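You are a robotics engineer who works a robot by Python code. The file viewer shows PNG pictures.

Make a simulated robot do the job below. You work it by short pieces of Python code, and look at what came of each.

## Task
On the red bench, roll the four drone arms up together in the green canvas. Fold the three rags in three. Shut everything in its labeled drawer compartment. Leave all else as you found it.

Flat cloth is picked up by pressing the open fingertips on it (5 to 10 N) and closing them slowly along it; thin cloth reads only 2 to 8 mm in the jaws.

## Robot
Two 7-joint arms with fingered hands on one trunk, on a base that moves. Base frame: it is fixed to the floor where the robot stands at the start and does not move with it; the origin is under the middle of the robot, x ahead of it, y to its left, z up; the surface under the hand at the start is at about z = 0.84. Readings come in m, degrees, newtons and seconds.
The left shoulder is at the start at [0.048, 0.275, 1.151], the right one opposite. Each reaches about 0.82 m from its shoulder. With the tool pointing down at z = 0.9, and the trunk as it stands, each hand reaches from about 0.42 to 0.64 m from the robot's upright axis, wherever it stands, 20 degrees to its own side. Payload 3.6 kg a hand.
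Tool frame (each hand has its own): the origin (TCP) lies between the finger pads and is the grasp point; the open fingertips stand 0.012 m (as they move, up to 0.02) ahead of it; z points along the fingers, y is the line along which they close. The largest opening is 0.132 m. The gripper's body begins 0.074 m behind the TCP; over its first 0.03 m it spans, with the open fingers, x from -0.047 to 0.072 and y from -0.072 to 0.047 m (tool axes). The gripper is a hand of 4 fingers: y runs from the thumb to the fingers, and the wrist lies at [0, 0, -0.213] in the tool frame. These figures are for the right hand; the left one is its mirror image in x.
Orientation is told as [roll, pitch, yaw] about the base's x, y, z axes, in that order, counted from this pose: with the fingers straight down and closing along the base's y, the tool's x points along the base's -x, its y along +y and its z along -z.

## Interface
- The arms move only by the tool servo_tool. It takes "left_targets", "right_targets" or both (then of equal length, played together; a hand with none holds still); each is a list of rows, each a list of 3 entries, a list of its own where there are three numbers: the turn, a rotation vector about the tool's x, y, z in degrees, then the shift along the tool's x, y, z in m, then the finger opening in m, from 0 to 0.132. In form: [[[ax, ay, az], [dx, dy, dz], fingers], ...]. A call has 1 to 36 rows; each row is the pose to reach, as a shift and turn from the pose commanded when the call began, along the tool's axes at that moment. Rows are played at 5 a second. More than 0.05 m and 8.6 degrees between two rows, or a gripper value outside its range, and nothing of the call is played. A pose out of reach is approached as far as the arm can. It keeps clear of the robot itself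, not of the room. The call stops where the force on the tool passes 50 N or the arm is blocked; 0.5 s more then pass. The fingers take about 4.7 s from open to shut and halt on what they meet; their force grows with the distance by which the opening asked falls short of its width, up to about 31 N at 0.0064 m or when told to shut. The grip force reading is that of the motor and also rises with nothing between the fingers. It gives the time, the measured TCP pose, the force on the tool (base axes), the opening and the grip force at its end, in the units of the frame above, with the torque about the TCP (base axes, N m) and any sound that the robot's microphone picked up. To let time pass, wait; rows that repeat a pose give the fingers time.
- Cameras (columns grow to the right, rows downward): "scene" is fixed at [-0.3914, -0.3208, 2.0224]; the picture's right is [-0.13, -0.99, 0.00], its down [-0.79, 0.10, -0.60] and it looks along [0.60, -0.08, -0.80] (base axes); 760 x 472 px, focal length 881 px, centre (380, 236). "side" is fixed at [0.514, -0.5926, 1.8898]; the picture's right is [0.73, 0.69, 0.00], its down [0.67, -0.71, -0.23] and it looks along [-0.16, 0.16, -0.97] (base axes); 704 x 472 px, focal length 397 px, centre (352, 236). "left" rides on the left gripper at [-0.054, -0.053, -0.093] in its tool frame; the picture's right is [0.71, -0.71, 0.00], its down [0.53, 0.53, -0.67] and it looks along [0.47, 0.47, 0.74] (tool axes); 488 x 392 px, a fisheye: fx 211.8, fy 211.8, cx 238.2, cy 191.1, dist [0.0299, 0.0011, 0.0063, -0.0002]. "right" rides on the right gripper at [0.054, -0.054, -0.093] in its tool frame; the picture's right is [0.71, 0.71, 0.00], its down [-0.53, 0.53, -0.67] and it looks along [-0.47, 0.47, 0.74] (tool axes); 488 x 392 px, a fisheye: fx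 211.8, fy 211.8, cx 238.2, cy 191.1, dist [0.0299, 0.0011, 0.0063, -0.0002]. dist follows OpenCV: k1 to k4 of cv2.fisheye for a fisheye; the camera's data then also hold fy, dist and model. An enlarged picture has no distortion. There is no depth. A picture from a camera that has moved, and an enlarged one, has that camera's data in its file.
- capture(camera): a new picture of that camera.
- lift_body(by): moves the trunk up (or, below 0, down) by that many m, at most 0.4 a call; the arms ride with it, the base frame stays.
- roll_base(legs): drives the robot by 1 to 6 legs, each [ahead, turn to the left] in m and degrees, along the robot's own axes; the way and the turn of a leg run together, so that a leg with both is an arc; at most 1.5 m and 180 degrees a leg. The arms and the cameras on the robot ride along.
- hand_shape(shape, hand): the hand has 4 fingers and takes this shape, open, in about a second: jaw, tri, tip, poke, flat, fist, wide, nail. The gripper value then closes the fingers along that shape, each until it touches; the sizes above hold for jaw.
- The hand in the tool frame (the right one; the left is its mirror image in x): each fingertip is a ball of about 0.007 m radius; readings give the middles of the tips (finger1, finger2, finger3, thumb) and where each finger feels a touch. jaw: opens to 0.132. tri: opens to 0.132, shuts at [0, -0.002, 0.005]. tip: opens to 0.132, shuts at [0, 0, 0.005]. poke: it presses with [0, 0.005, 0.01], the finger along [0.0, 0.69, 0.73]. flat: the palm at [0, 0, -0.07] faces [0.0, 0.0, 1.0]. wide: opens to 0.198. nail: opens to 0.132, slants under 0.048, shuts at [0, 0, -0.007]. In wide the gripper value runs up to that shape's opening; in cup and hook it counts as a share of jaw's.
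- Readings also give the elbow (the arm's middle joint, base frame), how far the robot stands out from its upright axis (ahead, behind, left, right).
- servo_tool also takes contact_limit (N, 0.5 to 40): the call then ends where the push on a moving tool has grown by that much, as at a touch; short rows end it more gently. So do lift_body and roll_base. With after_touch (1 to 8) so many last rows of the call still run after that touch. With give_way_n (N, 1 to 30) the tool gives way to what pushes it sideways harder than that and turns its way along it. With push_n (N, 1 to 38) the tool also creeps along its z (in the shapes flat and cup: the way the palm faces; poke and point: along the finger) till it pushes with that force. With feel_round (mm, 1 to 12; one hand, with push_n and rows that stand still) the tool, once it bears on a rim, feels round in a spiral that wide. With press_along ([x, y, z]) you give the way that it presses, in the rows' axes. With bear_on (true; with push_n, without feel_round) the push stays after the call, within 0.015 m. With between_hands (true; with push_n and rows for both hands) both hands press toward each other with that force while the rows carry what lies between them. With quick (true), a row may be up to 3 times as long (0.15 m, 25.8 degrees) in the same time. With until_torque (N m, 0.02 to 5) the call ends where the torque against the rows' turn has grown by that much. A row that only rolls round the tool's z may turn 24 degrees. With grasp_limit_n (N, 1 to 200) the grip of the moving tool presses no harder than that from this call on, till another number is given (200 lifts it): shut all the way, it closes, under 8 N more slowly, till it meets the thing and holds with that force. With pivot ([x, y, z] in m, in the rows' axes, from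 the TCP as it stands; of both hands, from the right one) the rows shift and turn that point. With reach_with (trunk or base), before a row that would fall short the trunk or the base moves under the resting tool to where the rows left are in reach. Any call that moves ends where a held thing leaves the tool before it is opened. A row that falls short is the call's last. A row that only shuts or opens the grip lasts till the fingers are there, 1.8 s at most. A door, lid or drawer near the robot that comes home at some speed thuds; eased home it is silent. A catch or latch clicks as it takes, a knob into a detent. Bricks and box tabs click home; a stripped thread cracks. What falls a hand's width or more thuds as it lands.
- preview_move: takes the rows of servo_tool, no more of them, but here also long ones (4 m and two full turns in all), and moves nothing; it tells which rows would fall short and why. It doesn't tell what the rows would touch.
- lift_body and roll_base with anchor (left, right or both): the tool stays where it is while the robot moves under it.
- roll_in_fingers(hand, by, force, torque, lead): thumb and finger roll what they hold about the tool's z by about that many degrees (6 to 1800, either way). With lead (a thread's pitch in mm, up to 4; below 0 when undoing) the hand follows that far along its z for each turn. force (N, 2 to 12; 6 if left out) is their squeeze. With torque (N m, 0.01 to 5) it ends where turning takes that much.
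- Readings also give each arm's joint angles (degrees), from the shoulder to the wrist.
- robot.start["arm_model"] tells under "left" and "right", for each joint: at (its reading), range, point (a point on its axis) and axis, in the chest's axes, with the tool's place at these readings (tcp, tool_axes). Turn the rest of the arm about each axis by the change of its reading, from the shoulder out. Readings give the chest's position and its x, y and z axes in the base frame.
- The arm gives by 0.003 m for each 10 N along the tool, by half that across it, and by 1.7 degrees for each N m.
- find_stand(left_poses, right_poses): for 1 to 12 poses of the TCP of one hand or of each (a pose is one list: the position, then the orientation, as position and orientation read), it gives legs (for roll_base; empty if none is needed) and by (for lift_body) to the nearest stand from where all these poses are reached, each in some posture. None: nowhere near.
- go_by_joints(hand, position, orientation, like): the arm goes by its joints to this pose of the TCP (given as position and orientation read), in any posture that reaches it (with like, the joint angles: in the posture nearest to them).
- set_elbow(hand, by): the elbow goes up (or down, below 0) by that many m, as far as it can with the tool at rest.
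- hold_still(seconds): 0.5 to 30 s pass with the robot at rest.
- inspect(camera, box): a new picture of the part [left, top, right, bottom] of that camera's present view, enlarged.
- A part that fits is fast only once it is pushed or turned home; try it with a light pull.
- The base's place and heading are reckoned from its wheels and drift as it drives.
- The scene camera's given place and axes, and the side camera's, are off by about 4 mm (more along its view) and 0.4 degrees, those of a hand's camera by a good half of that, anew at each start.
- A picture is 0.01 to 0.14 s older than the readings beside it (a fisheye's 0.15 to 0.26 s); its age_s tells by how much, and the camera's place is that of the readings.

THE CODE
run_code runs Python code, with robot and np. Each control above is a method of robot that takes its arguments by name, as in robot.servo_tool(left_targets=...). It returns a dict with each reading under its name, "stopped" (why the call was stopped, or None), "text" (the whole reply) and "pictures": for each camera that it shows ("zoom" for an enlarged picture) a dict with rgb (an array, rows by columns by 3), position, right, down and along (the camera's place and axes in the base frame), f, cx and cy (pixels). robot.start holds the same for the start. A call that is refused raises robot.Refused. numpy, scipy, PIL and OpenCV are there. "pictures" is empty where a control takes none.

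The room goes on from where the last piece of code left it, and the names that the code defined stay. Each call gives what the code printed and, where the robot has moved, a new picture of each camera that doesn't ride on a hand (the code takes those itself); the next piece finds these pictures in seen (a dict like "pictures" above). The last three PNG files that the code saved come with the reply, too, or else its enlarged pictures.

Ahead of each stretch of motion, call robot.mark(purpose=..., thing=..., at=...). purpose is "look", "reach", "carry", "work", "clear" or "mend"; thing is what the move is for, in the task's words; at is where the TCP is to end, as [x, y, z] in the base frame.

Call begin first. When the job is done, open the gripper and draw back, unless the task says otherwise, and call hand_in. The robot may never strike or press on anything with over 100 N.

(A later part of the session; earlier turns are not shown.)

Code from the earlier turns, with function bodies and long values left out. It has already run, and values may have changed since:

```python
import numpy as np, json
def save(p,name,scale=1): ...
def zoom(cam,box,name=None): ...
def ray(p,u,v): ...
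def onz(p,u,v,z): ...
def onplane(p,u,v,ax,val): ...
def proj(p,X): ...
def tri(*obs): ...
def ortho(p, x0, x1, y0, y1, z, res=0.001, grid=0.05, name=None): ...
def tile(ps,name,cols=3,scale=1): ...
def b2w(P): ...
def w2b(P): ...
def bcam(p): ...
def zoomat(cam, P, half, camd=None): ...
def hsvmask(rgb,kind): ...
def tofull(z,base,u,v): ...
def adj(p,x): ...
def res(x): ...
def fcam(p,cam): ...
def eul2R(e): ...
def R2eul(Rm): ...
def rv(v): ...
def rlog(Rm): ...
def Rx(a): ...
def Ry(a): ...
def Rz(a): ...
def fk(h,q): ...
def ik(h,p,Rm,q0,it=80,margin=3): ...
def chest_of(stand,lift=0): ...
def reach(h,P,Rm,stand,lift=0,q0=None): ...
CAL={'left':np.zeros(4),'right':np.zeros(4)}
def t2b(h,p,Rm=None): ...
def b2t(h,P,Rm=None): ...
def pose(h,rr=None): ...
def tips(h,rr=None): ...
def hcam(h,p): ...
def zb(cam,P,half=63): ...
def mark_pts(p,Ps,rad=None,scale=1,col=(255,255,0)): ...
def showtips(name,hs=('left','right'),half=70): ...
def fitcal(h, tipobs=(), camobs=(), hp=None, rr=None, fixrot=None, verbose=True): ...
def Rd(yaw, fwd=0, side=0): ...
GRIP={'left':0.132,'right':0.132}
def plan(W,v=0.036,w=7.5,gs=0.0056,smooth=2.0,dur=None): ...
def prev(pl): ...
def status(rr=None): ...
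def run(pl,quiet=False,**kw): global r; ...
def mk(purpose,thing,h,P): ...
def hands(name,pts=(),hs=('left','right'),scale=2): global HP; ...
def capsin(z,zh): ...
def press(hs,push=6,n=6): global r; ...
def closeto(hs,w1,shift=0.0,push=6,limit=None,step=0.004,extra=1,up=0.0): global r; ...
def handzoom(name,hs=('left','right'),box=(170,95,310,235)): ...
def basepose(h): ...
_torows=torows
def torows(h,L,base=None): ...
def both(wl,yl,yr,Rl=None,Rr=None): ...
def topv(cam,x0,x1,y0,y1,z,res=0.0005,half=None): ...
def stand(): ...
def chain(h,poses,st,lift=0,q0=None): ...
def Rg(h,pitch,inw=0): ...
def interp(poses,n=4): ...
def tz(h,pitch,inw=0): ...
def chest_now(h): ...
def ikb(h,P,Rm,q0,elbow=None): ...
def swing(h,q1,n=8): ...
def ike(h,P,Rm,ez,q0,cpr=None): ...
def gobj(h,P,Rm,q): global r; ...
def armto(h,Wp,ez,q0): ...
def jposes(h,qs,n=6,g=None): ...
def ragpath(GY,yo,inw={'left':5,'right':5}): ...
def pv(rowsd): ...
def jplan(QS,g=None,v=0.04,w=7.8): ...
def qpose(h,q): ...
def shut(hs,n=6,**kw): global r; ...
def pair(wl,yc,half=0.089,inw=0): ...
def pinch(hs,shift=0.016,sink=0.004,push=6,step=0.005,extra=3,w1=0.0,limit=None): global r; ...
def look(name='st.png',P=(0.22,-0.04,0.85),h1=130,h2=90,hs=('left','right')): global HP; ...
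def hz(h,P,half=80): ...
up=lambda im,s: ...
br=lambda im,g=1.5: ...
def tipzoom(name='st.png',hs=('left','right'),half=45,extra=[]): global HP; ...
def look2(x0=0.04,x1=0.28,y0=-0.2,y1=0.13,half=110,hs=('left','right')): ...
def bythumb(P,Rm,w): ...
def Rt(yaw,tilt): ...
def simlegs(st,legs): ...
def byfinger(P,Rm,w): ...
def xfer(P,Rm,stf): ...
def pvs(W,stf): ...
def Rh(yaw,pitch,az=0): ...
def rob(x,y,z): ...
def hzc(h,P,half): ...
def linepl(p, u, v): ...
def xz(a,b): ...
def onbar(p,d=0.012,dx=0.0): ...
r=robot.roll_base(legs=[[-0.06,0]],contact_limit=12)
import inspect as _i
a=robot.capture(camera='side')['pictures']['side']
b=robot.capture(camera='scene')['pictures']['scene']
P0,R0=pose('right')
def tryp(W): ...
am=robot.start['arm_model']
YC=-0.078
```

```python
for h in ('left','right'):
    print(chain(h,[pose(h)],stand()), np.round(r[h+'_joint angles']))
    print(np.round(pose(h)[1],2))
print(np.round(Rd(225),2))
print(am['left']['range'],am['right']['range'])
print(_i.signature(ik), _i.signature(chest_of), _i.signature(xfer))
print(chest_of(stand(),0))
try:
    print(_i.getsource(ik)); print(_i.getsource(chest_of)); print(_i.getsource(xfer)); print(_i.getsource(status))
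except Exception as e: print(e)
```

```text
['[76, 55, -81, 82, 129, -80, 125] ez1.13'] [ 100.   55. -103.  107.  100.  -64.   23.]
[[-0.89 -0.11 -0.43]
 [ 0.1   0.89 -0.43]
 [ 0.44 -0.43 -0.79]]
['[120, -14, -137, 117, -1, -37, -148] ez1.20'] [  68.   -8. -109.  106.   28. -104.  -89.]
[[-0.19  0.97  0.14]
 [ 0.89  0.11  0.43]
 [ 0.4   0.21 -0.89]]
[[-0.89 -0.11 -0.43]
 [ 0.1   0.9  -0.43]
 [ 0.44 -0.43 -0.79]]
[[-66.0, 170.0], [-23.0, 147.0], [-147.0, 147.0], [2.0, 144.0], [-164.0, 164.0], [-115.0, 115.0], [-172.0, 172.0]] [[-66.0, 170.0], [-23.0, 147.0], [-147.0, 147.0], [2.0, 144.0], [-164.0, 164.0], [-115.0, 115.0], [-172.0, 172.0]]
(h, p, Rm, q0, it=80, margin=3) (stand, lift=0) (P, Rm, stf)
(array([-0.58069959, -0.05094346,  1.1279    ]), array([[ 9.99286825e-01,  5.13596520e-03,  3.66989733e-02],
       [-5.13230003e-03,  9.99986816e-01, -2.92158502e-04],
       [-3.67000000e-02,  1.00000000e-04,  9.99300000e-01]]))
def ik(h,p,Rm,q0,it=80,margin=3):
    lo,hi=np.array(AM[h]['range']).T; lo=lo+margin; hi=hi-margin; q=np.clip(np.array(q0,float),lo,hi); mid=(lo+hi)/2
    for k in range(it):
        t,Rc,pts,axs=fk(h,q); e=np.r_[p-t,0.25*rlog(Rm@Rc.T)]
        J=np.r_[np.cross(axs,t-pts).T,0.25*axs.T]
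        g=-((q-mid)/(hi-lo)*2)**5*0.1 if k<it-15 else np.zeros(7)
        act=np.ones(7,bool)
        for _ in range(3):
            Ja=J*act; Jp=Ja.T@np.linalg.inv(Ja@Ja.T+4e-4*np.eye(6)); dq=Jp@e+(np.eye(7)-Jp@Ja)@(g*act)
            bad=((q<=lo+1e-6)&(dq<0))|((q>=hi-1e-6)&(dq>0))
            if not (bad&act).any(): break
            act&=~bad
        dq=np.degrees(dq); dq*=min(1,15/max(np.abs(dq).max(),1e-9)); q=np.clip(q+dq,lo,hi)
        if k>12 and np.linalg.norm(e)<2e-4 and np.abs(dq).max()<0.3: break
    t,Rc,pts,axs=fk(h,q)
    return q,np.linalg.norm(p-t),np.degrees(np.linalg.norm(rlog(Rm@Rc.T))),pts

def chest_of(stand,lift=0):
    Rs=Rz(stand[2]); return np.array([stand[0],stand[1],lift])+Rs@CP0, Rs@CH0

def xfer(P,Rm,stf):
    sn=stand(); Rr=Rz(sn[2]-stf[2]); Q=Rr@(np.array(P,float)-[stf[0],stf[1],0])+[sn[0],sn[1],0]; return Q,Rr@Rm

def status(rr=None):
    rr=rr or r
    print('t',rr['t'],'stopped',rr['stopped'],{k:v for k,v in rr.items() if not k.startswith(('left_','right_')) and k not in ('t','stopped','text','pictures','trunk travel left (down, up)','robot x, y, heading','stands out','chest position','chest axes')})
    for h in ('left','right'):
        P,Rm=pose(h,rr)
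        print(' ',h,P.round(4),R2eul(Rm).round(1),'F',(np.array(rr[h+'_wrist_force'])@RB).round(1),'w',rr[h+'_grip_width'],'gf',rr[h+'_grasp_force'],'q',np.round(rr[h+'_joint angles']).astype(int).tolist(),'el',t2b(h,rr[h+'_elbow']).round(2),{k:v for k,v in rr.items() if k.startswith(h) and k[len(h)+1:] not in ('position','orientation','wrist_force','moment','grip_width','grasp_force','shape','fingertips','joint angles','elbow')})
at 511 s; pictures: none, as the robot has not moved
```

```python
import types
used=set()
def names(co):
    s=set(co.co_names)
    for c in co.co_consts:
        if isinstance(c,types.CodeType): s|=names(c)
    return s
G_=dict(globals()); dep={}
for k,f_ in G_.items():
    if isinstance(f_,types.FunctionType) and f_.__globals__ is globals():
        for nm in names(f_.__code__):
            if nm in G_ and not callable(G_[nm]) and not isinstance(G_[nm],types.ModuleType): dep.setdefault(nm,[]).append(k)
print(dep)
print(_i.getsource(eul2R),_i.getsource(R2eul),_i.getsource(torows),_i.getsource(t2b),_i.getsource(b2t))
```

```text
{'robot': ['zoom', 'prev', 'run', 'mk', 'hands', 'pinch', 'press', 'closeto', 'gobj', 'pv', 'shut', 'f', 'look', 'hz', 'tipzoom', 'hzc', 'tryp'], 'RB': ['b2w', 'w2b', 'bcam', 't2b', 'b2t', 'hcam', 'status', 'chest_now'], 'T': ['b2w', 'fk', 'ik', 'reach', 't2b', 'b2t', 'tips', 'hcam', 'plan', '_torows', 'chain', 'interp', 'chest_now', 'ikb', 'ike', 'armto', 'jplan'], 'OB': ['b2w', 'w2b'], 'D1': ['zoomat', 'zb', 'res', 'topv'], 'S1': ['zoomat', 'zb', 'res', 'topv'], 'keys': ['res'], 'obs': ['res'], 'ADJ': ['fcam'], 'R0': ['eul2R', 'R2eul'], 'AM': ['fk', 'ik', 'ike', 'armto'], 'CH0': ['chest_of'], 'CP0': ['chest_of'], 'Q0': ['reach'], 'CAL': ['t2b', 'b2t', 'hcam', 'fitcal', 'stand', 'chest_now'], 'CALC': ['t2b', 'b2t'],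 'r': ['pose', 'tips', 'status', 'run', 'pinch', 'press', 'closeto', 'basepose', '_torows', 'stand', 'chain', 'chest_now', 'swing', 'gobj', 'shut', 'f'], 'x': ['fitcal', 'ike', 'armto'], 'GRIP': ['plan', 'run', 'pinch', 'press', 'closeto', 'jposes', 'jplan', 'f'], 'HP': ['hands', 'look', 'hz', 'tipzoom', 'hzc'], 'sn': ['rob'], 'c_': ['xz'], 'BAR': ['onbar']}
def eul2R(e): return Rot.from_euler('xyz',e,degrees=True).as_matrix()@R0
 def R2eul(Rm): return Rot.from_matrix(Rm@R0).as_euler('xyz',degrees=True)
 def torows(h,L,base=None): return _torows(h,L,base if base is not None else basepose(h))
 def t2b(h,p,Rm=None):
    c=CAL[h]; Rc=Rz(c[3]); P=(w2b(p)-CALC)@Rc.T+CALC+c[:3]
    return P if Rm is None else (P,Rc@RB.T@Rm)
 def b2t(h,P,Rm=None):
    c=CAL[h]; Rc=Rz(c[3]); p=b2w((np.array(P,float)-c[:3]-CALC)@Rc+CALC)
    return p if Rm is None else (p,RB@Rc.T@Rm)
at 511 s; pictures: none, as the robot has not moved
```

```python
R0=np.diag([-1.,1,-1])
print(np.round(Rd(225),2)); status()
Pr_,Rr_=pose('right')
for W in ([(Pr_+[-0.006,0,0.006],None,0.05),(Pr_+[-0.009,0,0.02],Rd(135,34),None)],
          [(Pr_+[-0.006,0,0.006],None,0.05),(Pr_+[-0.009,0,0.02],Rd(135,30),None),(Pr_+[-0.012,0,0.04],Rd(135,15),None)],
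          [(Pr_+[-0.006,0,0.006],None,0.05),(Pr_+[-0.009,0,0.02],Rd(135,30),None),(Pr_+[-0.02,-0.05,0.03],Rd(135,15),None),(Pr_+[-0.02,-0.1,0.06],Rd(135,5),None),(Pr_+[-0.02,-0.12,0.12],Rd(135,0),None)],
          [(Pr_+[-0.006,0,0.006],None,0.05),(Pr_+[-0.009,0,0.02],Rd(135,30),None),(Pr_+[-0.03,0,0.025],Rd(135,5),None),(Pr_+[-0.03,-0.02,0.05],Rd(135,-10),None),(Pr_+[-0.03,-0.05,0.12],Rd(135,-15),None)]):
    tryp(W)
for st,lift in (((-0.528,-0.051,-0.3),0.09),((-0.528,-0.051,-0.3),0.0),((-0.589,-0.051,-0.3),0.09)):
    print(st,lift)
    L=[([-0.149,0.14,0.98],Rd(225)),([-0.12,0.1,0.98],Rd(180,10)),([-0.1,0.1,0.96],Rd(135,20)),([-0.05,0.05,0.94],Rd(90,35)),([0.09,0.0,0.88],Rz(-15)@Rd(45,45)),([0.02,YC+0.08,0.83],Rd(45,70)),([-0.06,YC+0.08,0.735],Rd(45,35)),([-0.224,YC+0.08,0.735],Rd(45,20)),([0.20,0.09,0.88],Rz(-12)@Rd(45,55))]
    for s in chain('left',L,st,lift): print('  L',s)
    Rr=[([-0.36,-0.01,0.84],Rd(135,34)),([-0.3,-0.08,0.86],Rd(135,30)),([-0.2,-0.15,0.88],Rd(135,45)),([0.02,YC-0.08,0.83],Rd(135,70)),([-0.06,YC-0.08,0.735],Rd(135,35)),([-0.224,YC-0.08,0.735],Rd(135,20)),([0.08,-0.26,0.88],Rd(135,45))]
    for s in chain('right',Rr,st,lift): print('  R',s)
```

```text
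[[ 0.71  0.71  0.  ]
 [ 0.71 -0.71  0.  ]
 [ 0.    0.   -1.  ]]
t 510.8 stopped None {"left joints allow a turn about the tool's z of": [190.0, -150.0]}
  left [-0.1487  0.1399  0.8906] [ 1.00e-01  0.00e+00 -1.35e+02] F [-0.3  0.2  0.4] w 0.0984 gf 0.0 q [100, 55, -103, 107, 100, -64, 23] el [-0.27  0.37  1.23] {"left joints allow a turn about the tool's z of": [190.0, -150.0]}
  right [-0.3521 -0.0086  0.7321] [-28.7  25.9 128.6] F [-0.6 -0.  -0.4] w 0.0178 gf 0.0 q [68, -8, -109, 106, 28, -104, -89] el [-0.3  -0.22  0.99] {}
9 right hand would fall short: row 8, 9 (row 8: the arm would meet the robot's body; short by 0.005 m and 1.0 degrees; the last pose is in reach with the trunk moved by 0.05 m; with reach_with the robot looks for a place from which the rows are in reach)
11 right hand would fall short: row 8, 9, 10, 11 (row 8: the arm would meet the robot's body; short by 0.011 m and 6.0 degrees; another posture of the arm reaches the last pose; with reach_with the robot looks for a place from which the rows are in reach)
15 right hand would fall short: row 8, 9, 10, 11, 12, 13, 14, 15 (row 8: the arm would meet the robot's body; short by 0.008 m and 4.0 degrees; another posture of the arm reaches the last pose; with reach_with the robot looks for a place from which the rows are in reach)
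17 right hand would fall short: row 8, 9, 10, 11, 12, 13, 14, 15, 16, 17 (row 8: the arm would meet the robot's body; short by 0.007 m and 5.0 degrees; another posture of the arm reaches the last pose; with reach_with the robot looks for a place from which the rows are in reach)
(-0.528, -0.051, -0.3) 0.09
  L [96, 59, -98, 122, 92, -67, 35] ez1.30
  L [95, 52, -95, 121, 81, -68, 0] ez1.30
  L [93, 50, -99, 123, 65, -67, -35] ez1.28
  L [94, 37, -105, 115, 46, -69, -67] ez1.26
  L [90, 23, -115, 77, 35, -38, -122] ez1.21
  L [64, 16, -103, 80, -10, -78, -104] ez1.07
  L [61, 17, -99, 82, 22, -65, -119] ez1.06
  L [57, 19, -102, 105, 28, -79, -111] ez1.04
  L [78, 25, -105, 51, 25, -23, -131] ez1.15
  R [86, -20, -112, 111, 49, -99, -67] ez1.14
  R [93, -1, -114, 126, 47, -90, -68] ez1.19
  R [96, 11, -126, 131, 31, -93, -67] ez1.22
  R [61, 25, -102, 86, -15, -77, -104] ez1.07
  R [60, 26, -100, 88, 19, -63, -119] ez1.07
  R [55, 28, -103, 111, 25, -77, -113] ez1.05
  R [75, 45, -98, 91, 27, -51, -128] ez1.18
(-0.528, -0.051, -0.3) 0.0
  L [106, 64, -94, 122, 106, -73, 30] ez1.27
  L [104, 57, -90, 121, 95, -74, -5] ez1.26
  L [102, 56, -92, 125, 79, -72, -42] ez1.24
  L [102, 44, -98, 119, 59, -72, -73] ez1.23
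  L [99, 30, -111, 87, 46, -42, -130] ez1.19
  L [80, 21, -108, 96, 5, -85, -100] ez1.07
  L [76, 23, -102, 98, 33, -71, -113] ez1.06
  L [74, 21, -103, 119, 41, -82, -101] ez1.04
  L [88, 33, -106, 65, 36, -28, -136] ez1.14
  R [116, -18, -98, 122, 69, -88, -58] ez1.19
  R [116, 2, -105, 136, 63, -79, -62] ez1.23
  R [132, 3, -128, 141, 45, -70, -47] ez1.30
  R [77, 30, -107, 102, -2, -84, -102] ez1.07
  R [74, 32, -103, 104, 29, -69, -114] ez1.06
  R [71, 31, -104, 126, 36, -82, -104] ez1.04
  R [87, 51, -100, 100, 39, -53, -131] ez1.16
(-0.589, -0.051, -0.3) 0.09
  L [94, 55, -96, 108, 96, -69, 24] ez1.29
  L [93, 49, -93, 107, 84, -68, -12] ez1.28
  L [91, 48, -96, 109, 69, -65, -48] ez1.27
  L [91, 37, -101, 102, 50, -63, -79] ez1.25
  L [87, 17, -113, 56, 51, -28, -142] ez1.19
  L [65, 13, -101, 65, -8, -66, -105] ez1.07
  L [64, 14, -99, 68, 28, -56, -126] ez1.07
  L [61, 20, -100, 96, 34, -71, -117] ez1.07
  L [79, 9, -131, 19, 88, -6, -169] X0.020 ez1.13
  R [81, -9, -109, 110, 42, -98, -80] ez1.13
  R [87, 10, -110, 122, 43, -87, -83] ez1.18
  R [88, 24, -118, 124, 25, -87, -86] ez1.21
  R [64, 21, -101, 73, -12, -65, -103] ez1.08
  R [64, 22, -101, 75, 27, -53, -124] ez1.08
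  R [61, 28, -103, 103, 32, -68, -117] ez1.08
  R [78, 38, -101, 73, 37, -40, -136] ez1.18
at 511 s; pictures: scene, side
```

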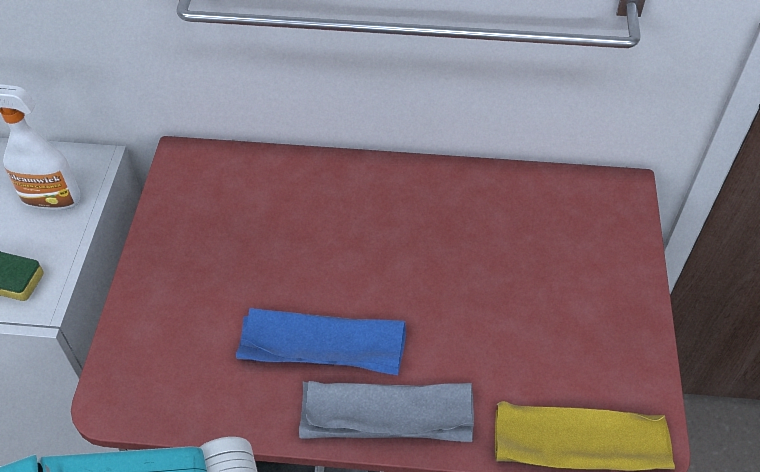

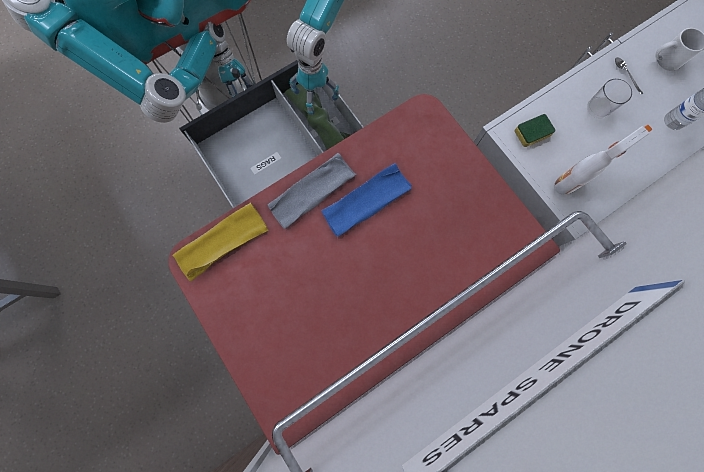

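```python
Pl_,Rl_=pose('left')
tg=Pr_+[-0.010,0,0.004]
mk('clear','drawer handle','right',tg+[0,0,0.09])
pl=plan({'right':[(tg,None,0.05)],'left':[(Pl_+[0.0,-0.01,0.0],Rd(182),0.09)]})
o=prev(pl)
if 'every row is in reach' in o['text']:
    run(pl)
    HP={'right':robot.capture(camera='right')['pictures']['right']}
    tile([br(hz('right',pose('right')[0],110),1.8),br(zb('side',pose('right')[0],60)['rgb'],1.6)],'st.png',2)
```

```text
8 rows: every row is in reach
left fingertips at the last pose, as now bent (base frame): [[-0.062, -0.208, 0.888], [-0.019, -0.273, 0.888], [0.045, -0.23, 0.888], [0.003, -0.164, 0.889]]
right fingertips at the last pose, as now bent (base frame): [[-0.242, -0.315, 0.732], [-0.259, -0.312, 0.718], [-0.254, -0.289, 0.718], [-0.237, -0.294, 0.732]]
t 512.7 stopped None {"left joints allow a turn about the tool's z of": [150.0, -210.0], "right joints allow a turn about the tool's z of": [190.0, 0.0]}
  left [-0.1489  0.13    0.8904] [ 1.00e-01  0.00e+00 -1.78e+02] F [-0.3  0.   0.3] w 0.0903 gf 0.0 q [98, 53, -101, 107, 99, -66, -19] el [-0.27  0.37  1.22] {"left joints allow a turn about the tool's z of": [150.0, -210.0]}
  right [-0.3617 -0.0089  0.7354] [-28.7  25.9 128.6] F [-0.5 -0.  -0.1] w 0.0496 gf 0.0 q [64, -8, -108, 107, 26, -107, -91] el [-0.31 -0.22  0.97] {"right joints allow a turn about the tool's z of": [190.0, 0.0]}
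at 513 s; pictures: scene, side, st.png
```

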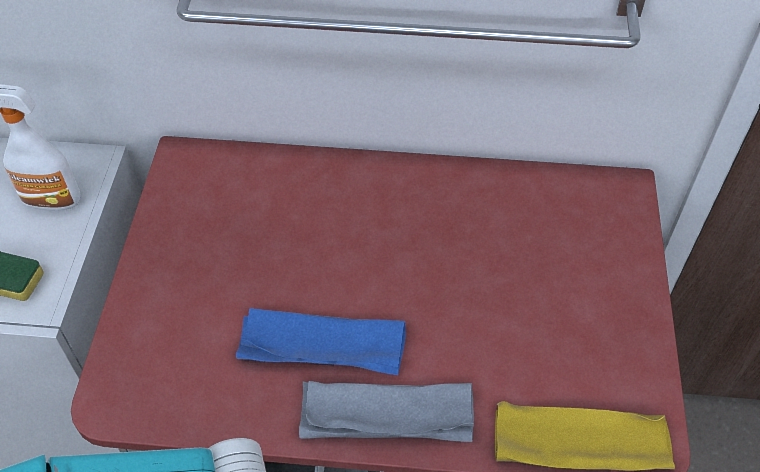

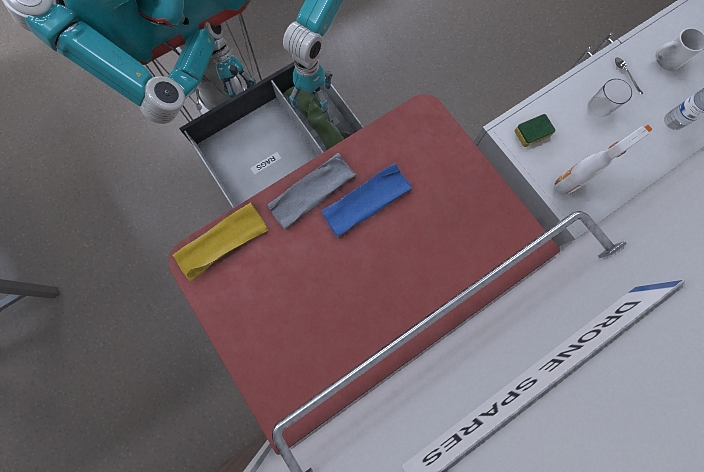

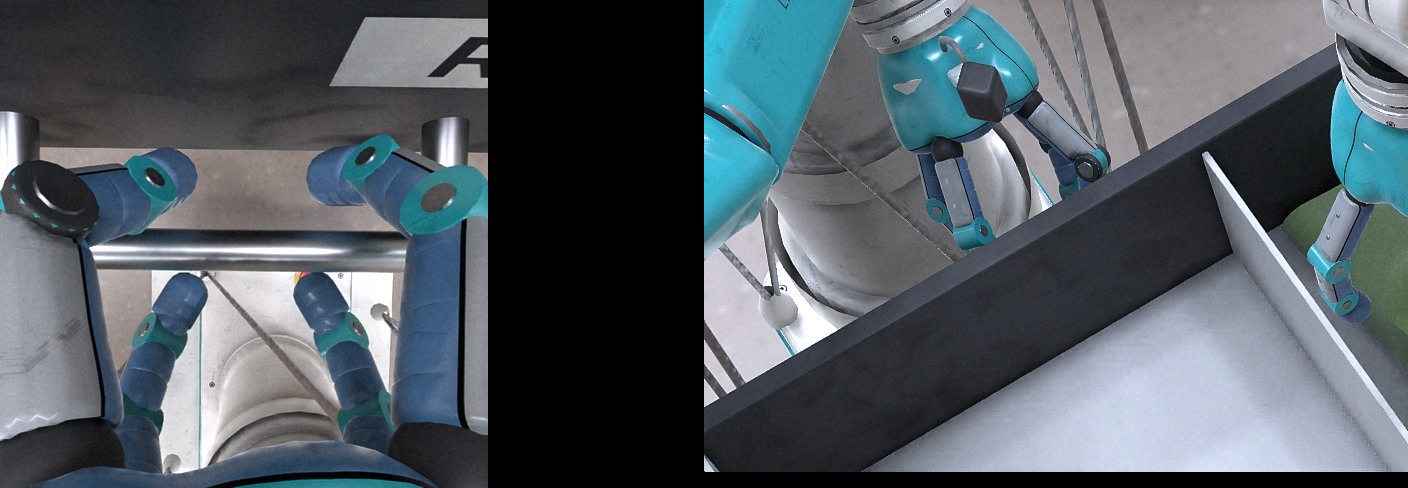

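```python
r=robot.lift_body(by=0.09); status(); print(r['chest position'],r['chest axes'],stand())
g=topv('side',-0.40,0.28,-0.45,0.30,0.80,res=0.001)
tile([br(g,1.3)],'st.png',1)
```

```text
t 514.4 stopped None {}
  left [-0.1485  0.1306  0.9793] [ 1.000e-01  0.000e+00 -1.779e+02] F [0.1 0.  0.6] w 0.0903 gf 0.1 q [76, 51, -72, 105, 86, -86, -18] el [-0.28  0.39  1.22] {}
  right [-0.3616 -0.0087  0.8254] [-28.7  25.9 128.6] F [-0.7  0.1 -0.3] w 0.0496 gf 0.0 q [64, -8, -108, 106, 26, -107, -91] el [-0.31 -0.22  1.07] {}
[-0.4759, -0.292, 1.2187] [[0.9706, -0.2406, -0.0118], [0.2406, 0.9706, -0.0001], [0.0115, -0.0027, 0.9999]] (np.float64(-0.589), np.float64(-0.051), np.float64(-0.3))
at 514 s; pictures: scene, side, st.png
```

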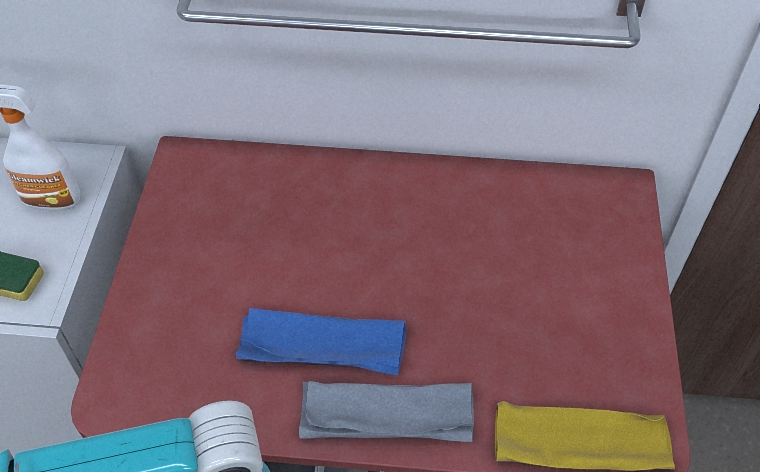

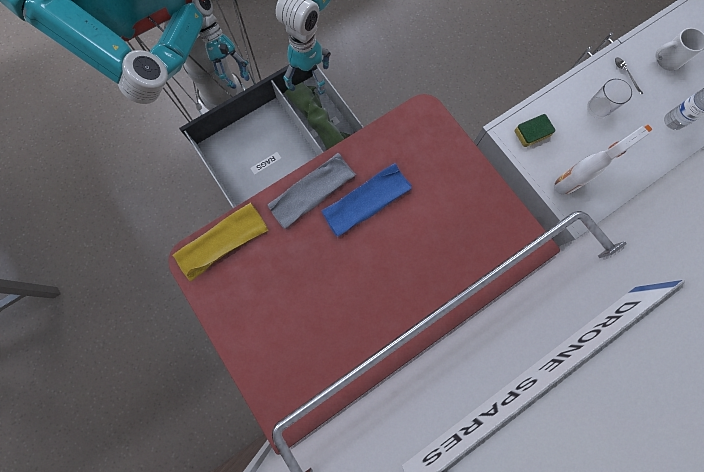

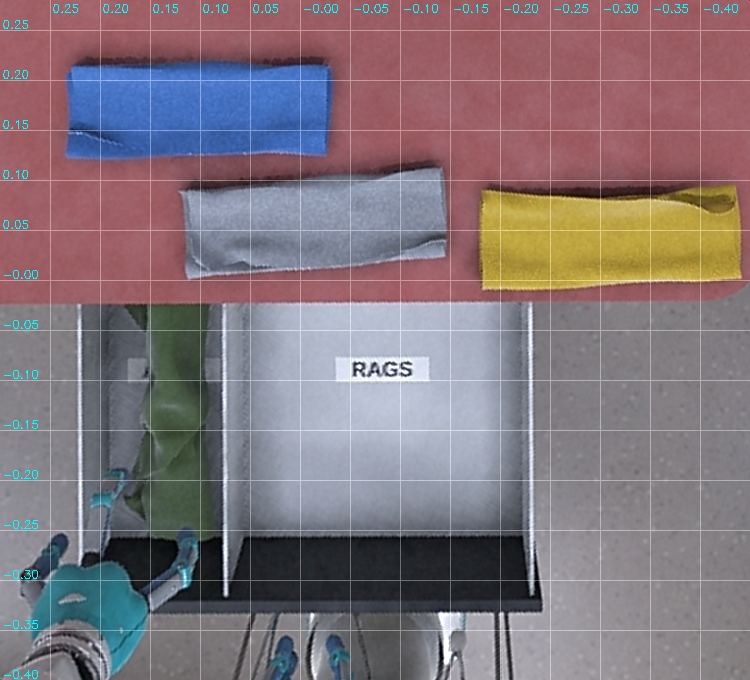

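```python
W={'right':[([-0.335,-0.015,0.832],Rd(135,34),0.05),([-0.30,-0.05,0.868],Rd(135,36),0.058),([-0.23,-0.13,0.885],Rd(135,48),0.07),([-0.18,-0.17,0.885],Rd(135,58),0.07)],
   'left':[([-0.14,0.12,0.975],Rd(160,6),0.09),([-0.125,0.10,0.965],Rd(130,15),0.09),([-0.095,0.06,0.95],Rd(90,28),0.09),([-0.06,0.03,0.935],Rd(62,36),0.09)]}
pl=plan(W); o=prev(pl)
if 'every row is in reach' in o['text']:
    mk('reach','grey rag','left',[0.09,-0.019,0.885])
    run(pl)
    if not r['stopped']:
        r=robot.roll_base(legs=[[0.05,0]]); status(); print(stand(),r['stands out'])
        showtips('st.png',half=50)
```

```text
19 rows: every row is in reach
left fingertips at the last pose, as now bent (base frame): [[0.088, -0.298, 0.95], [0.027, -0.306, 0.908], [0.028, -0.378, 0.921], [0.088, -0.371, 0.962]]
right fingertips at the last pose, as now bent (base frame): [[-0.101, -0.525, 0.895], [-0.123, -0.52, 0.857], [-0.113, -0.477, 0.858], [-0.091, -0.483, 0.895]]
t 518.6 stopped None {"left joints allow a turn about the tool's z of": [100.0, -300.0], "right joints allow a turn about the tool's z of": [320.0, -100.0]}
  left [-0.0606  0.0302  0.9357] [-32.7 -16.1  66.6] F [-0.5 -0.3 -1.1] w 0.0903 gf 0.1 q [86, 34, -96, 100, 47, -68, -108] el [-0.24  0.29  1.23] {"left joints allow a turn about the tool's z of": [100.0, -300.0]}
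  right [-0.1803 -0.1707  0.8852] [-48.7  36.8 118. ] F [-0.8  0.5 -0.4] w 0.0692 gf 0.1 q [76, 27, -117, 122, 6, -98, -91] el [-0.25 -0.38  1.16] {"right joints allow a turn about the tool's z of": [320.0, -100.0]}
t 520.0 stopped None {}
  left [-0.0099  0.0295  0.9359] [-32.8 -16.1  66.7] F [-0.7 -0.3 -1.4] w 0.0903 gf 0.1 q [86, 34, -96, 100, 47, -68, -108] el [-0.19  0.29  1.22] {}
  right [-0.1301 -0.1706  0.886 ] [-48.8  36.9 118. ] F [-0.7  0.4 -0.5] w 0.0692 gf 0.1 q [76, 26, -117, 122, 6, -98, -91] el [-0.2  -0.38  1.16] {}
(np.float64(-0.537), np.float64(-0.052), np.float64(-0.5)) [0.58, 0.26, 0.41, 0.4]
at 520 s; pictures: scene, side, st.png
```

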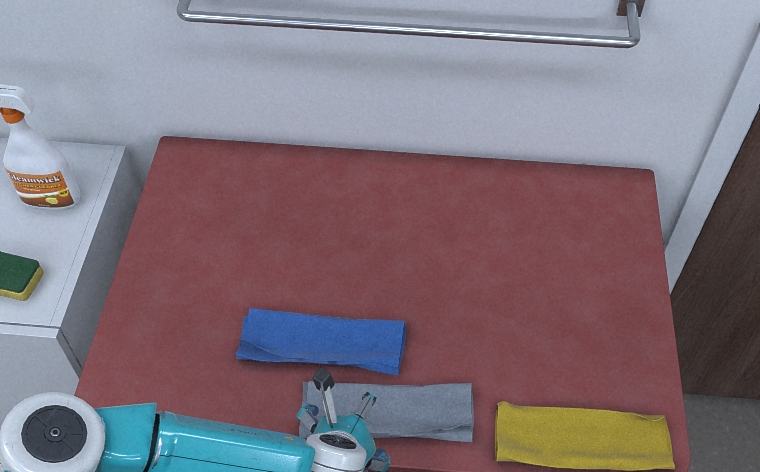

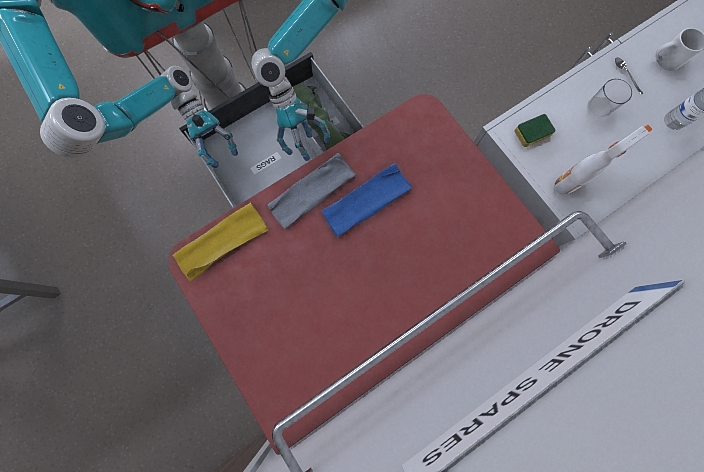

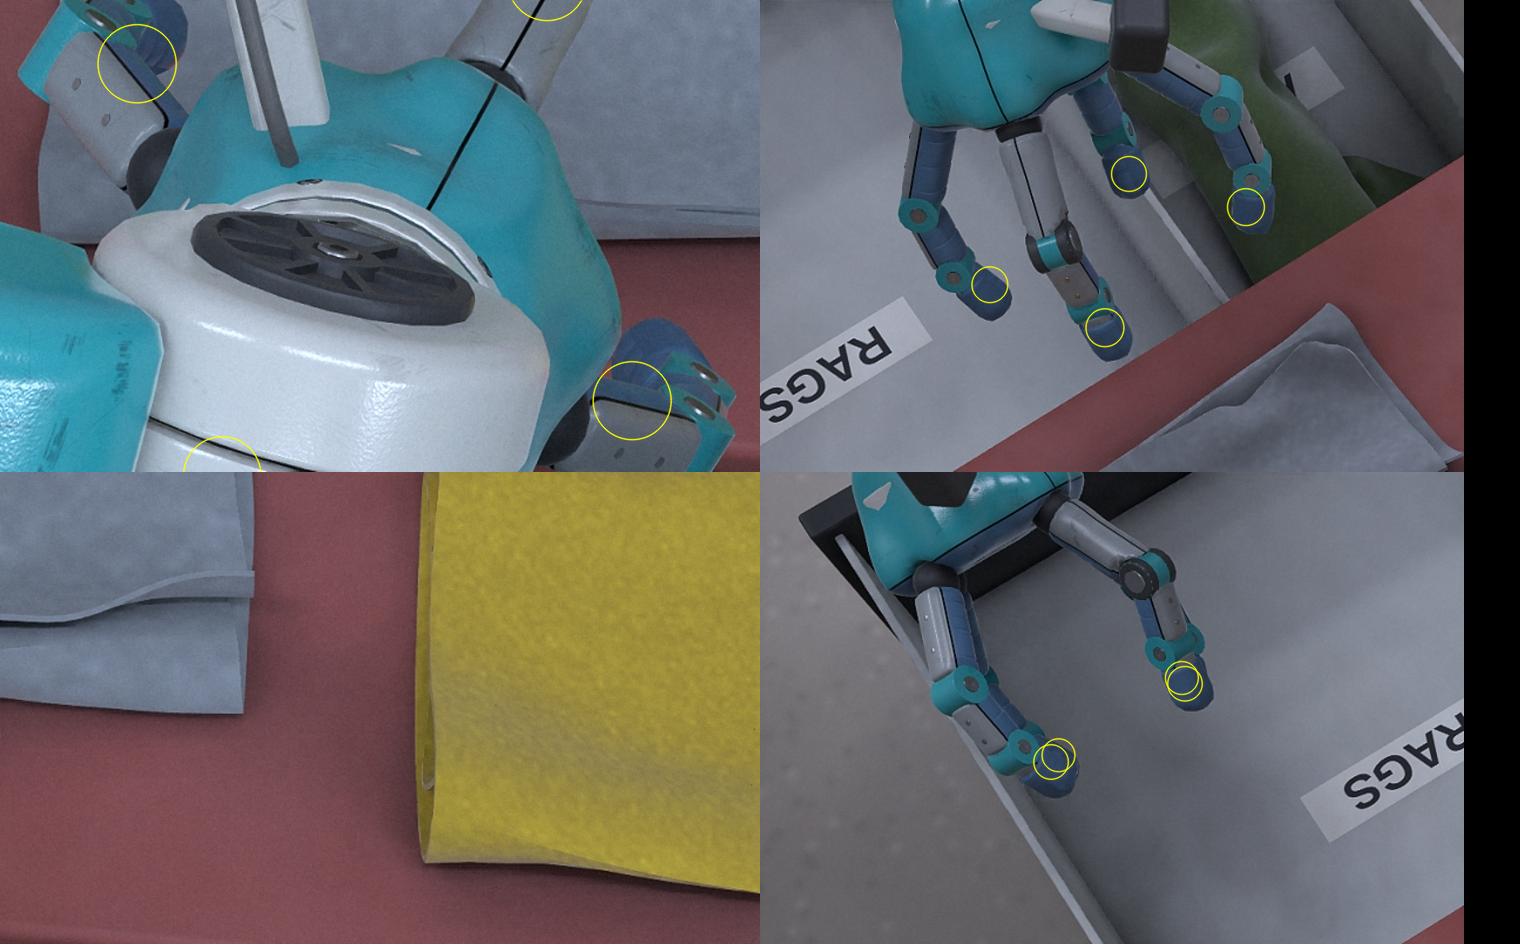

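```python
zs=zb('side',pose('left')[0],50); zc=zb('scene',pose('left')[0],50); zr=zb('side',pose('right')[0],50)
cl=fitcal('left',[(zs,993-760,302),(zs,1112-760,341),(zs,1253-760,215),(zs,1130-760,179),(zc,150,35),(zc,653,357)],fixrot=CAL['left'][3])
print(cl-CAL['left'])
HP={h:robot.capture(camera=h)['pictures'][h] for h in ('left','right')}
edge=[[-0.005,y,0.842] for y in np.arange(-0.3,0.21,0.05)]+[[-0.005,y,0.817] for y in np.arange(-0.3,0.21,0.05)]+[[x,y,0.806] for x in (-0.03,-0.08) for y in (0.0745,-0.2305)]
ims=[br(mark_pts(hcam(h,HP[h]),edge,None,1.6),1.4) for h in ('left','right')]
tile(ims+[br(topv('side',-0.05,0.25,-0.2,0.15,0.85),1.3),br(topv('scene',-0.05,0.25,-0.2,0.15,0.85),1.2)],'st.png',2)
```

```text
left [ 0.0009  0.0154 -0.0007  0.5637] rms 1.32
[ 0.00591063 -0.00174331  0.00291498  0.0007128 ]
at 520 s; pictures: st.png
```

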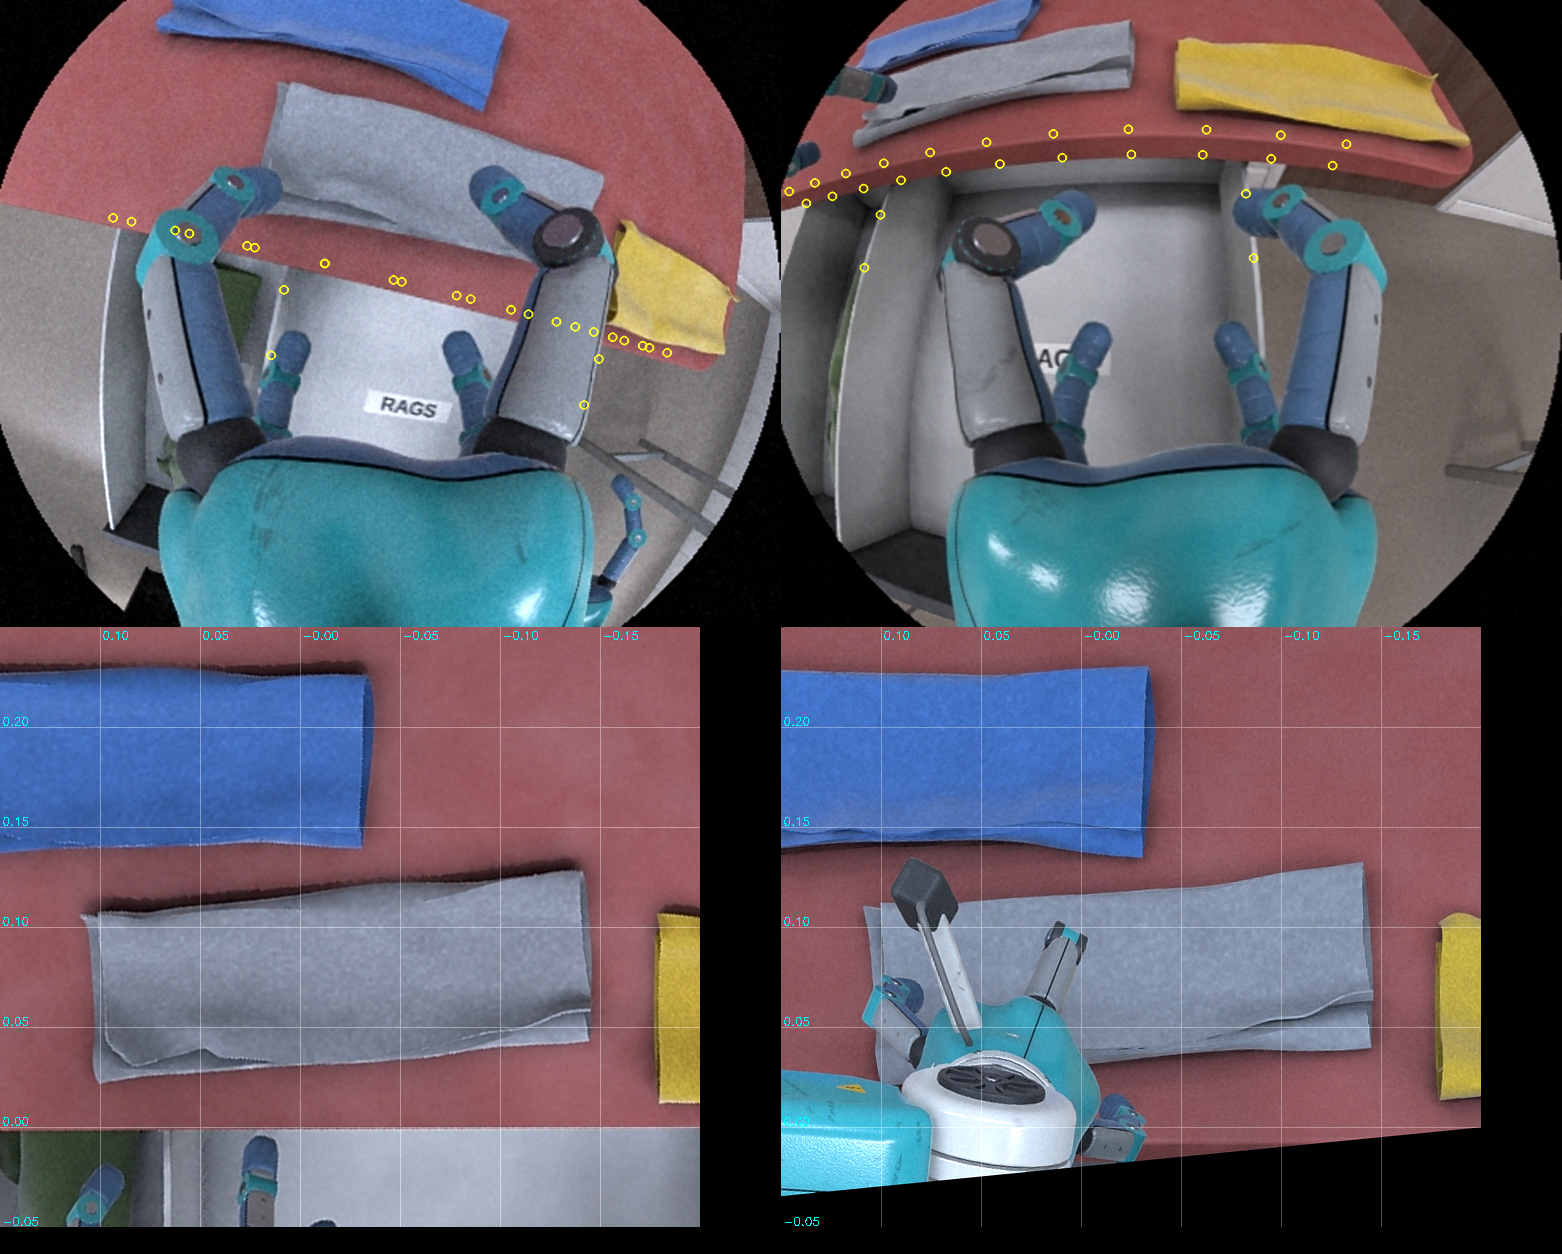

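```python
CAL['left']=CAL['left']+[0.005,-0.001,0.002,0]; CAL['right']=CAL['right']+[0.004,0,0.001,0]
def tippair(h,Pmid,Rm,w,upper):
    # TCP such that the middle between the two upper (camera side) or lower tips is at Pmid
    a=(w/2+0.007)/2; sx=-1 if h=='left' else 1
    off=np.array([sx*a,-a,0])*(1 if upper else -1)+[0,0,0.006]
    return np.array(Pmid,float)-Rm@off
def Rc_(h,p,yaw=0): return Rz(yaw)@Rd(45 if h=='left' else 135,p)
def down(h): return (pose(h)[1].T@np.array([0,0,-1.])).round(4).tolist()
def drag(h,Pmid,Rm,w,push=3,wait=4,v=0.012,upper=False,**kw):
    P=tippair(h,Pmid,Rm,w,upper); from_=basepose(h)[0] if False else pose(h)[0]; P[2]=from_[2]
    pl=plan({h:[(P,Rm,None)]},v=v,smooth=1.5)
    pl[h]=[(from_,pose(h)[1],GRIP[h])]*wait+pl[h]
    return run(pl,push_n=push,press_along=down(h),**kw)
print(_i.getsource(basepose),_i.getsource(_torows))
Rm=Rc_('left',42,2); w_=0.09
P1=tippair('left',[0.074,-0.017,0.866],Rm,w_,False)
pl=plan({'left':[(P1+[-0.02,0.008,0.025],Rm,w_),(P1,Rm,w_)]},v=[0.036,0.018]); o=prev(pl)
if 'every row is in reach' in o['text']:
    mk('reach','grey rag','left',P1); run(pl); print(tips('left').round(4))
    look2(-0.05,0.2,-0.22,0.15,110)
```

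```text
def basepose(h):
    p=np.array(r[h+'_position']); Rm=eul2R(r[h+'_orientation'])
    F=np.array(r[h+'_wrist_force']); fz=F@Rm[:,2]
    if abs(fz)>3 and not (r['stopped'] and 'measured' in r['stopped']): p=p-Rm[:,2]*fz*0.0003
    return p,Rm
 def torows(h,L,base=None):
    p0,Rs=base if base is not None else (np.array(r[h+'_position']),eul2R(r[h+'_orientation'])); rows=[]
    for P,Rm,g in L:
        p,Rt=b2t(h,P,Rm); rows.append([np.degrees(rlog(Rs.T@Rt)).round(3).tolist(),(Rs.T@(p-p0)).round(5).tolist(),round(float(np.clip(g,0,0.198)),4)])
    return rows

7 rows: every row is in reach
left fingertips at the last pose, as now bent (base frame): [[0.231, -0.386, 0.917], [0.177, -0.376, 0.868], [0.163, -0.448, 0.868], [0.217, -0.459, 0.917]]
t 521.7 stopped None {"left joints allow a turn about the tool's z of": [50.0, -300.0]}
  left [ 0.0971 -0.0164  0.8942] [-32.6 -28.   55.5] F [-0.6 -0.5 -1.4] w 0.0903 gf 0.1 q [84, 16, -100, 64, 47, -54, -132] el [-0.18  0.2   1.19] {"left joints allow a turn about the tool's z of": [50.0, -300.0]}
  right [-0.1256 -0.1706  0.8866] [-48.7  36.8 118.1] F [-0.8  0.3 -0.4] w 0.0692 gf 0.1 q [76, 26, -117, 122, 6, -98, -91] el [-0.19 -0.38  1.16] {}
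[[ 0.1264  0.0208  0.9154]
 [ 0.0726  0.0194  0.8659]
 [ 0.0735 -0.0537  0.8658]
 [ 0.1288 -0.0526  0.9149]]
at 522 s; pictures: scene, side, st.png
```

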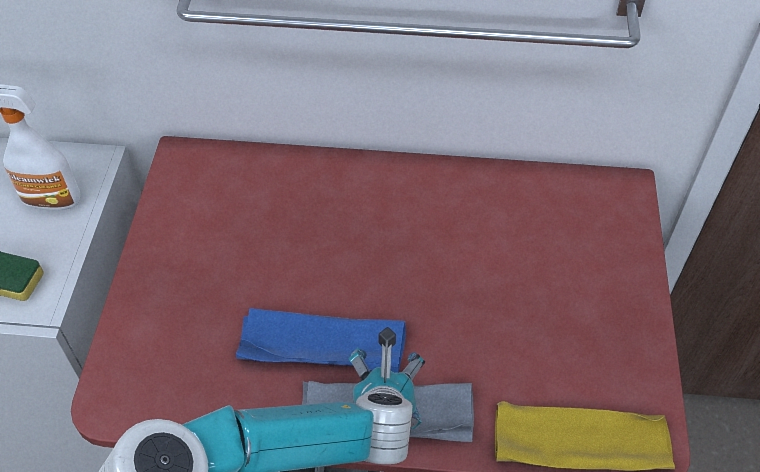

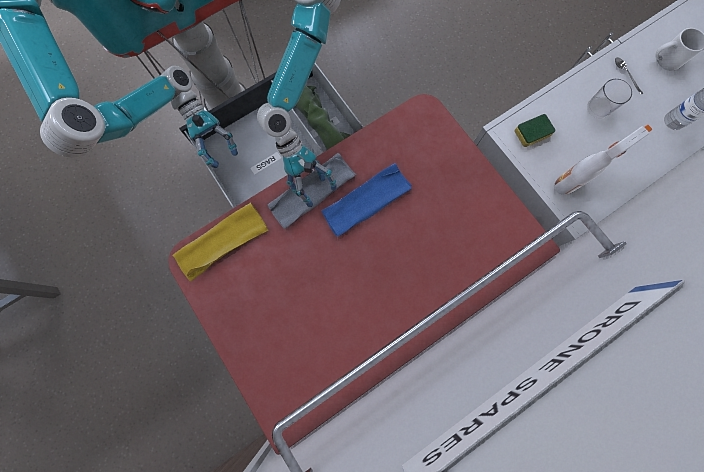

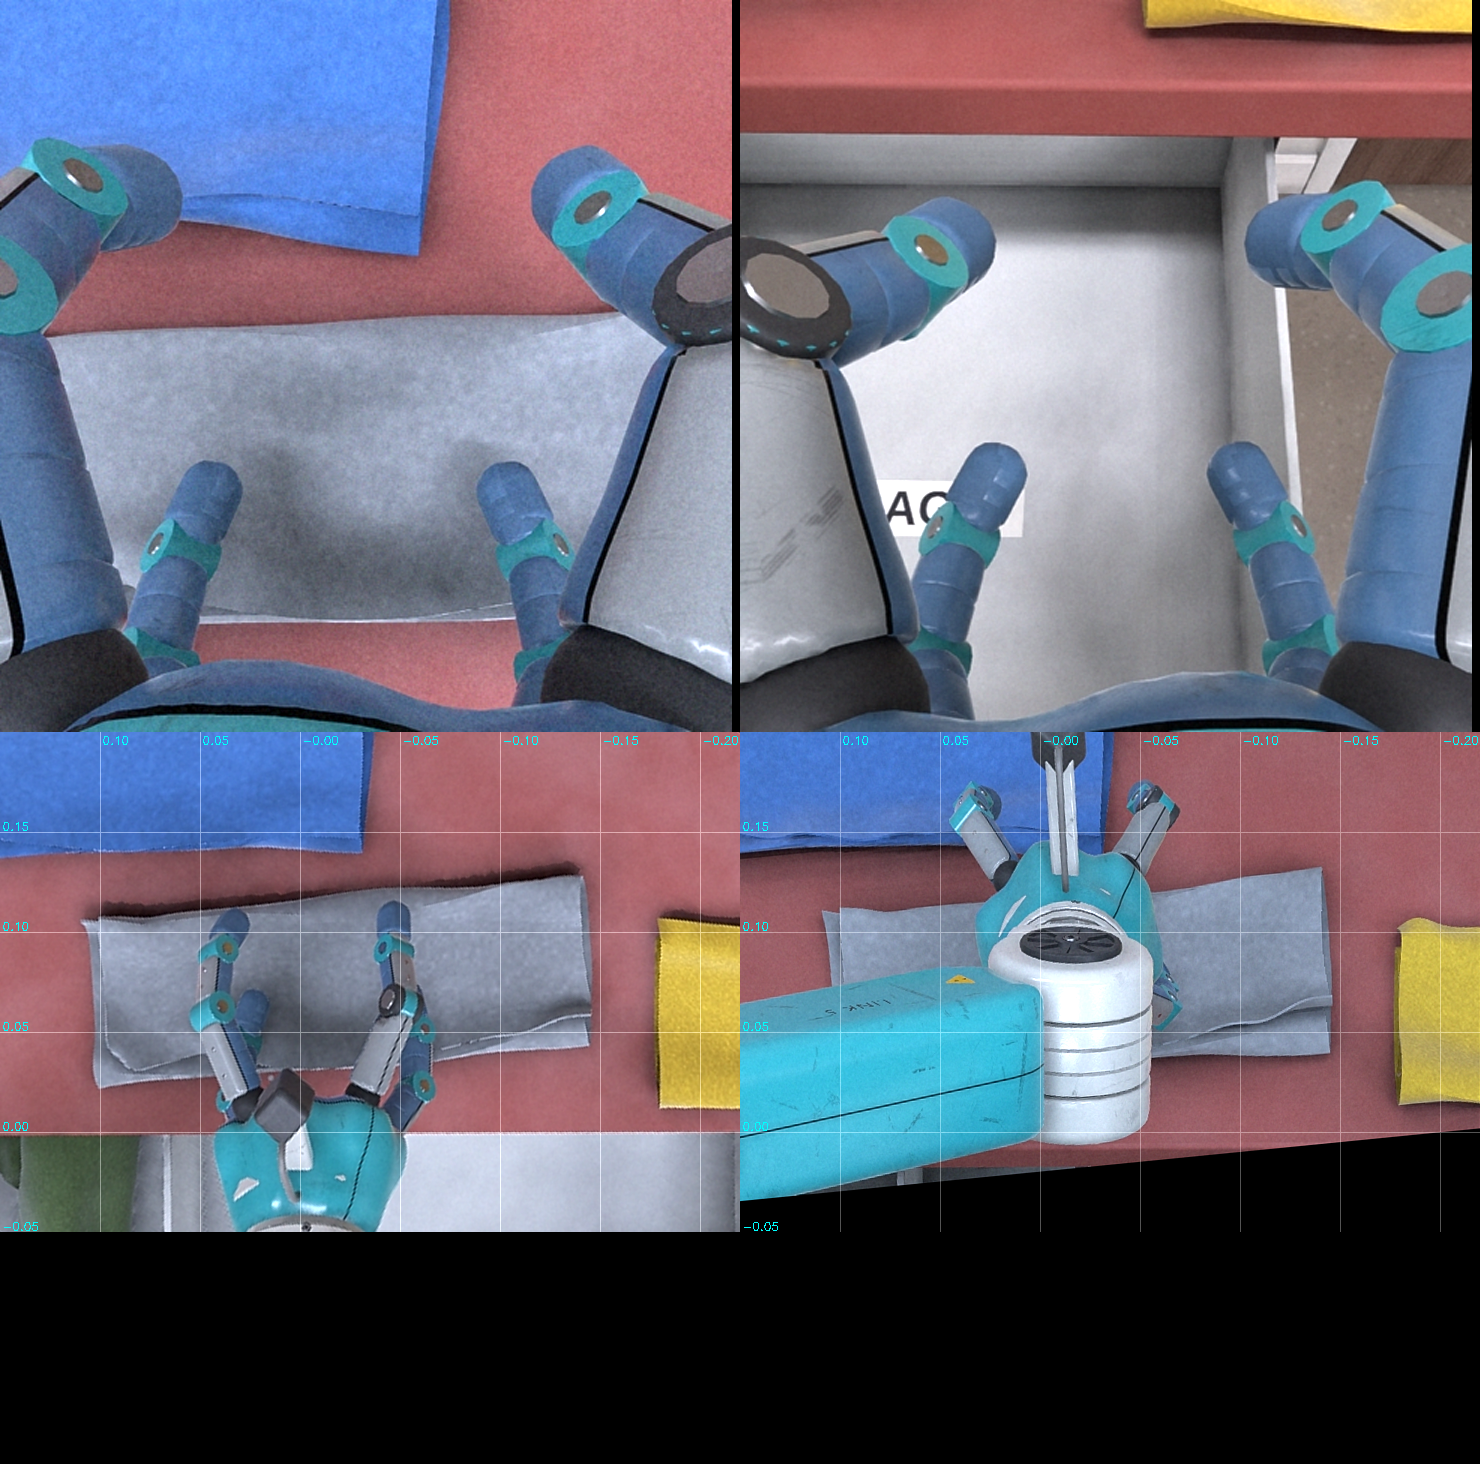

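```python
mk('carry','grey rag','left',tippair('left',[0.0225,-0.076,0.858],Rc_('left',42,-2),w_,False))
drag('left',[0.055,-0.038,0.858],Rc_('left',42,0.5),w_,push=2.5,wait=6,v=0.008)
print(tips('left').round(4))
look2(-0.05,0.2,-0.22,0.15,125)
```

```text
t 524.6 stopped None {"left joints allow a turn about the tool's z of": [60.0, -270.0]}
  left [ 0.0792 -0.0371  0.8779] [-32.1 -28.4  53.8] F [0.2 0.9 3.6] w 0.0888 gf 0.1 q [83, 12, -101, 64, 45, -55, -130] el [-0.19  0.19  1.17] {"left joints allow a turn about the tool's z of": [60.0, -270.0]}
  right [-0.1258 -0.1706  0.8867] [-48.7  36.9 118. ] F [-0.7  0.5 -0.2] w 0.0692 gf 0.1 q [76, 26, -117, 122, 6, -98, -91] el [-0.2  -0.38  1.16] {}
  ! left off target by 0.0163
[[ 0.1095 -0.0009  0.8994]
 [ 0.0551 -0.0018  0.8504]
 [ 0.0569 -0.0713  0.8506]
 [ 0.11   -0.0743  0.8982]]
at 525 s; pictures: scene, side, st.png
```

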